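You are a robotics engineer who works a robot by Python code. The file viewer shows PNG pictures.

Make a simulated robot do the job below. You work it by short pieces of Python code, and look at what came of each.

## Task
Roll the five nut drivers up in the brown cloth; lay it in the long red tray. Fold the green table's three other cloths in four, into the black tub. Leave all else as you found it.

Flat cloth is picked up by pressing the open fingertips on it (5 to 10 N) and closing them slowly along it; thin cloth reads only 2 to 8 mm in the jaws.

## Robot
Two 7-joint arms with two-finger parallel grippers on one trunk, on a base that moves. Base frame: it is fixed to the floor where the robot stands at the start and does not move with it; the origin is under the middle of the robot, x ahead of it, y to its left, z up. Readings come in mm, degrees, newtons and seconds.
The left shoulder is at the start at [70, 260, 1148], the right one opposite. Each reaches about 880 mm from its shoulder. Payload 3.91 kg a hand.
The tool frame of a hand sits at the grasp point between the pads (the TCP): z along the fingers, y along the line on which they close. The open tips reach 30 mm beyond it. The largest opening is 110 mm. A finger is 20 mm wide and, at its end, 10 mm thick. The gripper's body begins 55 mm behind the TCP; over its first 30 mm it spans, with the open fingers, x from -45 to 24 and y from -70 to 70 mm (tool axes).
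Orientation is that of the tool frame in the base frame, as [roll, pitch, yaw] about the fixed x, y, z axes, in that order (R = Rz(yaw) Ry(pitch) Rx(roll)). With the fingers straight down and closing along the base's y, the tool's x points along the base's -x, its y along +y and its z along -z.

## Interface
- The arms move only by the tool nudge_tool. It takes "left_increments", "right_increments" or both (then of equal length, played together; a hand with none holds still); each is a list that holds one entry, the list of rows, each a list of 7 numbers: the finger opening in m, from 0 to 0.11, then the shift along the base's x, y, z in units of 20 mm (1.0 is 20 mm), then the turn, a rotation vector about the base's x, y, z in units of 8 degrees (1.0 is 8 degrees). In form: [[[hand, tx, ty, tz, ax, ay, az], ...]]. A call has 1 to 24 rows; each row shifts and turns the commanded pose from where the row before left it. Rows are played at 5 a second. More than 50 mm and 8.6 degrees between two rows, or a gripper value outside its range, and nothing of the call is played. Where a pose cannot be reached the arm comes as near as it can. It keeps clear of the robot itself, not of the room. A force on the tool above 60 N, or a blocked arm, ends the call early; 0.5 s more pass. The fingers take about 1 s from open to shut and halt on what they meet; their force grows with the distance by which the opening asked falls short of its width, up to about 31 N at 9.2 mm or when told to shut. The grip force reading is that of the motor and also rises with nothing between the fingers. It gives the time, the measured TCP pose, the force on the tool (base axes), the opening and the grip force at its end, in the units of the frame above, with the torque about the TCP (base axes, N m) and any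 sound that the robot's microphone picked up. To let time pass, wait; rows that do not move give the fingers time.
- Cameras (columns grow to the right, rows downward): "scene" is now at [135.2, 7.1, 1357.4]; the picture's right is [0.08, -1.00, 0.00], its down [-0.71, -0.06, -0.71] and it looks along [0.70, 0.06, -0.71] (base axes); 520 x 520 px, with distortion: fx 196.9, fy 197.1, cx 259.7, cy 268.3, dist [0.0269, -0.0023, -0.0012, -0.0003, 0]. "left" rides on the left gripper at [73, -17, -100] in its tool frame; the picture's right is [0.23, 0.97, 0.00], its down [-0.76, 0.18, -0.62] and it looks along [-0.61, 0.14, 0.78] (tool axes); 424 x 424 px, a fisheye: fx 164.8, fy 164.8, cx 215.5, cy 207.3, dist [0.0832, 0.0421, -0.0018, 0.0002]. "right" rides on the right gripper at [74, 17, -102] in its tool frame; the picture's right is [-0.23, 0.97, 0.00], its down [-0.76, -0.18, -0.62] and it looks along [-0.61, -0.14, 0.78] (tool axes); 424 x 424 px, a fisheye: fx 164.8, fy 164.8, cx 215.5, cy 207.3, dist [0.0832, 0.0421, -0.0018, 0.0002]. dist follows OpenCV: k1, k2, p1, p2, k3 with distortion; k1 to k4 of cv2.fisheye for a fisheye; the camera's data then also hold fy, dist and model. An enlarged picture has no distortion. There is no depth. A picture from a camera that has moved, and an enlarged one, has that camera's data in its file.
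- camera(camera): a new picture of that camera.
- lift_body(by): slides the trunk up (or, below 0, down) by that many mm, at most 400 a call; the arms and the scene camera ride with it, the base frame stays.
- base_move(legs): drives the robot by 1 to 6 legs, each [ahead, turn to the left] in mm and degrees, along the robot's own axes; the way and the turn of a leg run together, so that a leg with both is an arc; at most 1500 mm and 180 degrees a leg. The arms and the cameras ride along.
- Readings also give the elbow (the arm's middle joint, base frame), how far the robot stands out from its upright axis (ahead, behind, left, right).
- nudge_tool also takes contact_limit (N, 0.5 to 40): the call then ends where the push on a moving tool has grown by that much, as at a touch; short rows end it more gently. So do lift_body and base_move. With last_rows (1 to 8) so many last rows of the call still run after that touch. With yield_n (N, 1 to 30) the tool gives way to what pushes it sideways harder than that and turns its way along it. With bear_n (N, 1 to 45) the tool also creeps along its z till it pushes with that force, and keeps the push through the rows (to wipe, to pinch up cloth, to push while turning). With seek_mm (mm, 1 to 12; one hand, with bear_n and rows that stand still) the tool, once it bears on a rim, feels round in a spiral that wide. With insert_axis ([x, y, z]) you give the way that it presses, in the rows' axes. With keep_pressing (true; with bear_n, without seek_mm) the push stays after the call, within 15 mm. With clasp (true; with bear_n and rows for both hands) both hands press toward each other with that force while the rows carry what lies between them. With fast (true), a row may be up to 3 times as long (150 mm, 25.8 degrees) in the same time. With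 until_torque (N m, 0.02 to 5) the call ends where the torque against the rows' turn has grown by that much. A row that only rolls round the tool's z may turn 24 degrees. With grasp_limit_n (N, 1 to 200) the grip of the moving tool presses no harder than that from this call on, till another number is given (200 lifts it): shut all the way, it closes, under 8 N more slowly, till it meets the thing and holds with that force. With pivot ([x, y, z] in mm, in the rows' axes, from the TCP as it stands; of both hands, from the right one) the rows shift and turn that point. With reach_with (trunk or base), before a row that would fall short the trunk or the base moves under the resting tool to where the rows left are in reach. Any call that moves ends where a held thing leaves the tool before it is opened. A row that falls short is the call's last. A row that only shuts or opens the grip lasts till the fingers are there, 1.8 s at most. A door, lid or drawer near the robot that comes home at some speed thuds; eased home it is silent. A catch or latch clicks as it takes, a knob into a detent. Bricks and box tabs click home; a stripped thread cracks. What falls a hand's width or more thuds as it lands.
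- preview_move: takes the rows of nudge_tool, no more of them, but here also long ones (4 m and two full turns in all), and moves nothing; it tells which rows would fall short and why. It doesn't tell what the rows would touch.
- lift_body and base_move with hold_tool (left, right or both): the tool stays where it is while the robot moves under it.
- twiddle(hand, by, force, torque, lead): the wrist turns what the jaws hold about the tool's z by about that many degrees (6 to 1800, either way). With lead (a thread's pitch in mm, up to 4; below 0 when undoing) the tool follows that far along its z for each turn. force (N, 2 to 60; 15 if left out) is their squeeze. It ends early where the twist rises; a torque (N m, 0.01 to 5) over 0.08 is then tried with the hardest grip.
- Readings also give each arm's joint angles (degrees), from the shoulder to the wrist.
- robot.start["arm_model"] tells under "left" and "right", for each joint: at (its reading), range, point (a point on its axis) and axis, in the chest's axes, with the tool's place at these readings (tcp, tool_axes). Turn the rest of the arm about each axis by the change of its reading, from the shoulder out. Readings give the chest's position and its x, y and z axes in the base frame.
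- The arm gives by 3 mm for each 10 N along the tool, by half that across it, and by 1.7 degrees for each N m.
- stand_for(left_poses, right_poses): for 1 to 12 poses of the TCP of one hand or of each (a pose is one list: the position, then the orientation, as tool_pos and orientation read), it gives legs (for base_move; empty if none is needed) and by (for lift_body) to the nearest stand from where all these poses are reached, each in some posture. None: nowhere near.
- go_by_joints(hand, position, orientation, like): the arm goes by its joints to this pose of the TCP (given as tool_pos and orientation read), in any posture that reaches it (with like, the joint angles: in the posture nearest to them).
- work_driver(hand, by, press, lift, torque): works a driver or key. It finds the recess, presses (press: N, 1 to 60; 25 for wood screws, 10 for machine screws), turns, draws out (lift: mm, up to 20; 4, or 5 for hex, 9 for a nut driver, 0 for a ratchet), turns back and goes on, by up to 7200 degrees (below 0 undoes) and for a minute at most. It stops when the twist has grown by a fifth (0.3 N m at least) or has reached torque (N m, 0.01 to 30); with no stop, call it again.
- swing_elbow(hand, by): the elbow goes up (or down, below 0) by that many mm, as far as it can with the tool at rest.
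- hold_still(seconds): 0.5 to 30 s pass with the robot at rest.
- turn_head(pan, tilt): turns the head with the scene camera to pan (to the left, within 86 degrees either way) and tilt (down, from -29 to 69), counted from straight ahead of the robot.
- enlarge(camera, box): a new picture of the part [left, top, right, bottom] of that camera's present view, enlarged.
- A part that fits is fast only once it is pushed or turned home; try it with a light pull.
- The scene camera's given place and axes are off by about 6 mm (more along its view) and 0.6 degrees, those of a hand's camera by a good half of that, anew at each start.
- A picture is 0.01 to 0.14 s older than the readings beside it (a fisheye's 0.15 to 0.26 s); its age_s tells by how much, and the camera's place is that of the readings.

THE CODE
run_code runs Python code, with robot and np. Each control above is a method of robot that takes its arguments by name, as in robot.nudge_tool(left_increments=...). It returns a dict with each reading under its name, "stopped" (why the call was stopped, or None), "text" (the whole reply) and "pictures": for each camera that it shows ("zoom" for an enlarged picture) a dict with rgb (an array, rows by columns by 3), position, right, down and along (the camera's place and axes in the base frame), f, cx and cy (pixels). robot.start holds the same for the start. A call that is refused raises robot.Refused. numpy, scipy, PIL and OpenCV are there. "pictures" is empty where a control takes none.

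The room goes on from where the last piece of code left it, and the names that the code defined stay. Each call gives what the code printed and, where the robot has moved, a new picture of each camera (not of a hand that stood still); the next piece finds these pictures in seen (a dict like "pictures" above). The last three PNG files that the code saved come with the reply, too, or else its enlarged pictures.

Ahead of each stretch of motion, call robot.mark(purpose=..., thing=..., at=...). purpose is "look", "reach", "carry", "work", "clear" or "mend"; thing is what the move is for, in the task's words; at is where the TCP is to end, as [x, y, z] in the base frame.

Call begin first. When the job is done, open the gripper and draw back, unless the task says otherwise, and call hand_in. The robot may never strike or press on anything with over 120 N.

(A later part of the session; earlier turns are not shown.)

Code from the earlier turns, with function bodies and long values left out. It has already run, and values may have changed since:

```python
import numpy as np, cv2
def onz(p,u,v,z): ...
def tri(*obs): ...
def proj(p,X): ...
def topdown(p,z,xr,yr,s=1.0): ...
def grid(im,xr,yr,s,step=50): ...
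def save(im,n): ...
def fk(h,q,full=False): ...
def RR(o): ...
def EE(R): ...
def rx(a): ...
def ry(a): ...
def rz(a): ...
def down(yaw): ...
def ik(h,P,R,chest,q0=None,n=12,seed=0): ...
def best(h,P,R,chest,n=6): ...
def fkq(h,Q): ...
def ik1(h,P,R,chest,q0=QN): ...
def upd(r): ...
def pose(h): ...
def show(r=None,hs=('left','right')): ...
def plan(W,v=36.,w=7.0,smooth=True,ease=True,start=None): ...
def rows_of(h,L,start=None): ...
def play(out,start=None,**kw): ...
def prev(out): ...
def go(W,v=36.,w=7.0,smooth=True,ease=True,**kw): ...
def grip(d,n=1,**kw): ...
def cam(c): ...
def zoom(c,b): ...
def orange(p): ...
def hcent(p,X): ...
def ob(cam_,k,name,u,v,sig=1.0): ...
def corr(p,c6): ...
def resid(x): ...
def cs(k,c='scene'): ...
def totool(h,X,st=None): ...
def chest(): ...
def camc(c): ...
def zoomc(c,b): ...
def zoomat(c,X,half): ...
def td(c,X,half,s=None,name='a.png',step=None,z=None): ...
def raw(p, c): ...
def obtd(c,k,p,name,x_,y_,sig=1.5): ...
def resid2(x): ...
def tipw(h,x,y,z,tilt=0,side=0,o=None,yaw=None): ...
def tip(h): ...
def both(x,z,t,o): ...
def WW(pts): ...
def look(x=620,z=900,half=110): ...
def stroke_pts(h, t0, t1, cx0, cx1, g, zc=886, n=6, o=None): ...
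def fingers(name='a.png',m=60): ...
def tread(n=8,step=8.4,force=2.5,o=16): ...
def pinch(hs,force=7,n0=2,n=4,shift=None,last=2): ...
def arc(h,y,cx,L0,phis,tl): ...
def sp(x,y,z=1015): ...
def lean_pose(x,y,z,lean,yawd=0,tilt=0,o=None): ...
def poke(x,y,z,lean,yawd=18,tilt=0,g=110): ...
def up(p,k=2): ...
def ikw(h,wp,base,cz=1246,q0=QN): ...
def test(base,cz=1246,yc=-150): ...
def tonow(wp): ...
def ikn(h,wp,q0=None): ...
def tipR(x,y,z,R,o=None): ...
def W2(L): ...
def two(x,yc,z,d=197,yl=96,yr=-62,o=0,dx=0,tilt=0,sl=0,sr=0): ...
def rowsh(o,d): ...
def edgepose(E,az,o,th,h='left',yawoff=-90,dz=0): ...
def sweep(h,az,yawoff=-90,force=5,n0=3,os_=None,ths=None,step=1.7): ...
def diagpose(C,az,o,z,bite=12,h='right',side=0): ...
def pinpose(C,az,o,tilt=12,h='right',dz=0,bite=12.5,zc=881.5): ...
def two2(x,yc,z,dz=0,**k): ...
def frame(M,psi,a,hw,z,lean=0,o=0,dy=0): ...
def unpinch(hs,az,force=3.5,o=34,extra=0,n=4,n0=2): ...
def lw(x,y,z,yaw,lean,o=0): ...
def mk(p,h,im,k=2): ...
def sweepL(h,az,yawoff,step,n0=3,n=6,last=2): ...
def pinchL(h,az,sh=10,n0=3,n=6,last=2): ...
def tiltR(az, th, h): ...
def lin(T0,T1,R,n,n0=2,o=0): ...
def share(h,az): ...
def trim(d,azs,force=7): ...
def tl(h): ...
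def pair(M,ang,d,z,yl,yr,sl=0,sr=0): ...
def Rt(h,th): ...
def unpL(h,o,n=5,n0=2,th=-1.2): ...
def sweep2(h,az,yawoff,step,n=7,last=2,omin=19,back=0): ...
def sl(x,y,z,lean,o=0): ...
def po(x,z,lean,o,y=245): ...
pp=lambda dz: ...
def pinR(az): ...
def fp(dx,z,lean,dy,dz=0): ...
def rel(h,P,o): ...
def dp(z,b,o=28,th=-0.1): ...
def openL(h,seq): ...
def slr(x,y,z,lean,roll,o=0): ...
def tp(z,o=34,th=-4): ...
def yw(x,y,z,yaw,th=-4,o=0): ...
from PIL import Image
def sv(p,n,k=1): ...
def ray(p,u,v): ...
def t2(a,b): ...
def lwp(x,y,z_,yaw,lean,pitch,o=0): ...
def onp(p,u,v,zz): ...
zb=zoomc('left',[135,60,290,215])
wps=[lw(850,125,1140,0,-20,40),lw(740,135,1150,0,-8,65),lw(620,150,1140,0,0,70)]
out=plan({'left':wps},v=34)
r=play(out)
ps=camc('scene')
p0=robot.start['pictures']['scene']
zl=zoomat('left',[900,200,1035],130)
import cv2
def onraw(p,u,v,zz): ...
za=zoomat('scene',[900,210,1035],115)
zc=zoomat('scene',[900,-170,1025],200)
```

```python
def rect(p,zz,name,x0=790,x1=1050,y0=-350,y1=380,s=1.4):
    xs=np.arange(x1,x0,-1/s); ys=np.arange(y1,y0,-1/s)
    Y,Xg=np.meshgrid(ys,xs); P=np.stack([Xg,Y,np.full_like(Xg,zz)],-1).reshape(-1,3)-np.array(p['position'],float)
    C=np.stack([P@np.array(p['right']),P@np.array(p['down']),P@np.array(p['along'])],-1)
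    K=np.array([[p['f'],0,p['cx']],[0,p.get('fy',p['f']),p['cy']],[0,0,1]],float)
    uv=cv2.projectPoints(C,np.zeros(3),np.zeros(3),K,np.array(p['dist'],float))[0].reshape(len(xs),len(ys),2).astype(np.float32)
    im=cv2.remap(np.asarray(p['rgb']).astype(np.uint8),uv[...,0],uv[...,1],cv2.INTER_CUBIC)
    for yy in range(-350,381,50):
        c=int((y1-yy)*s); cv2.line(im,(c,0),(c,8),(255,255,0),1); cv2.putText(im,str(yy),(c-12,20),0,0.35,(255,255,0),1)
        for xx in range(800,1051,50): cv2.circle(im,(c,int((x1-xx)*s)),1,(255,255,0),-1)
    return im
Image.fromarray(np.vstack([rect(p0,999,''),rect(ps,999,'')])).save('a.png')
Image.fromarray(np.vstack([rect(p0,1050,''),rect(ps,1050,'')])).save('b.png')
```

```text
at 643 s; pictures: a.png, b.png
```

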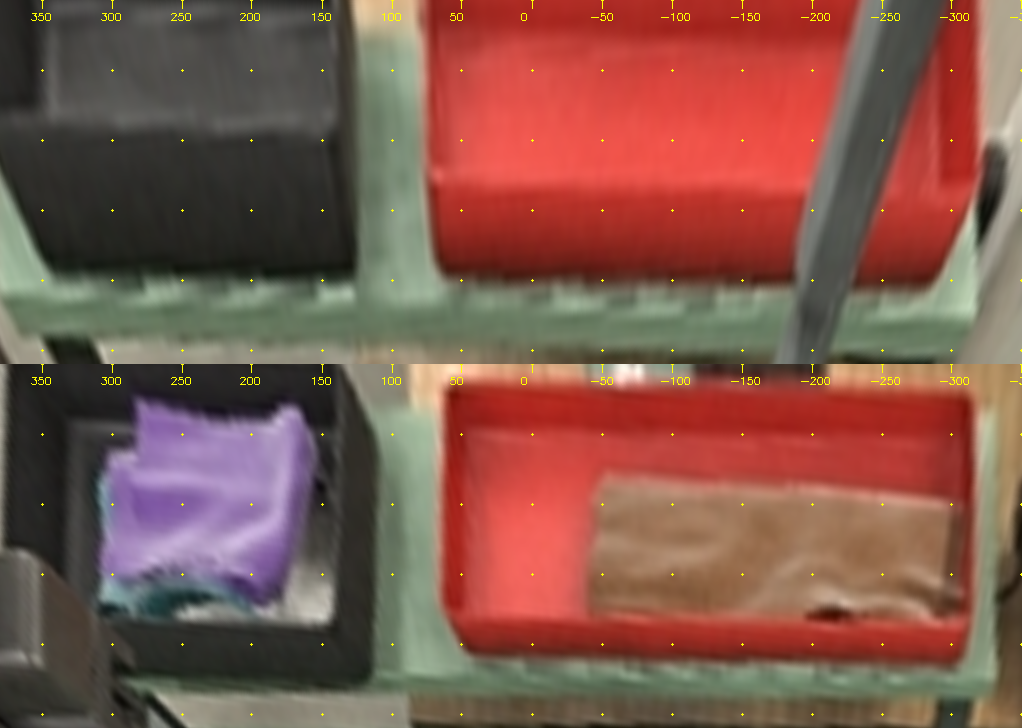

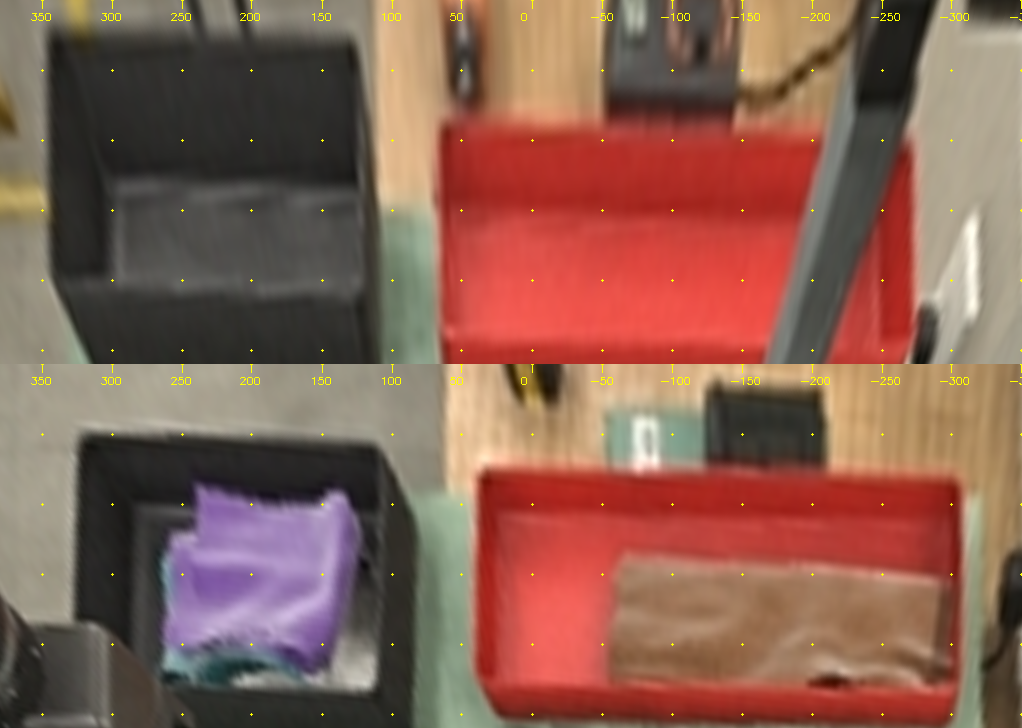

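Request:
hand_in()

```text
Handed in.
```

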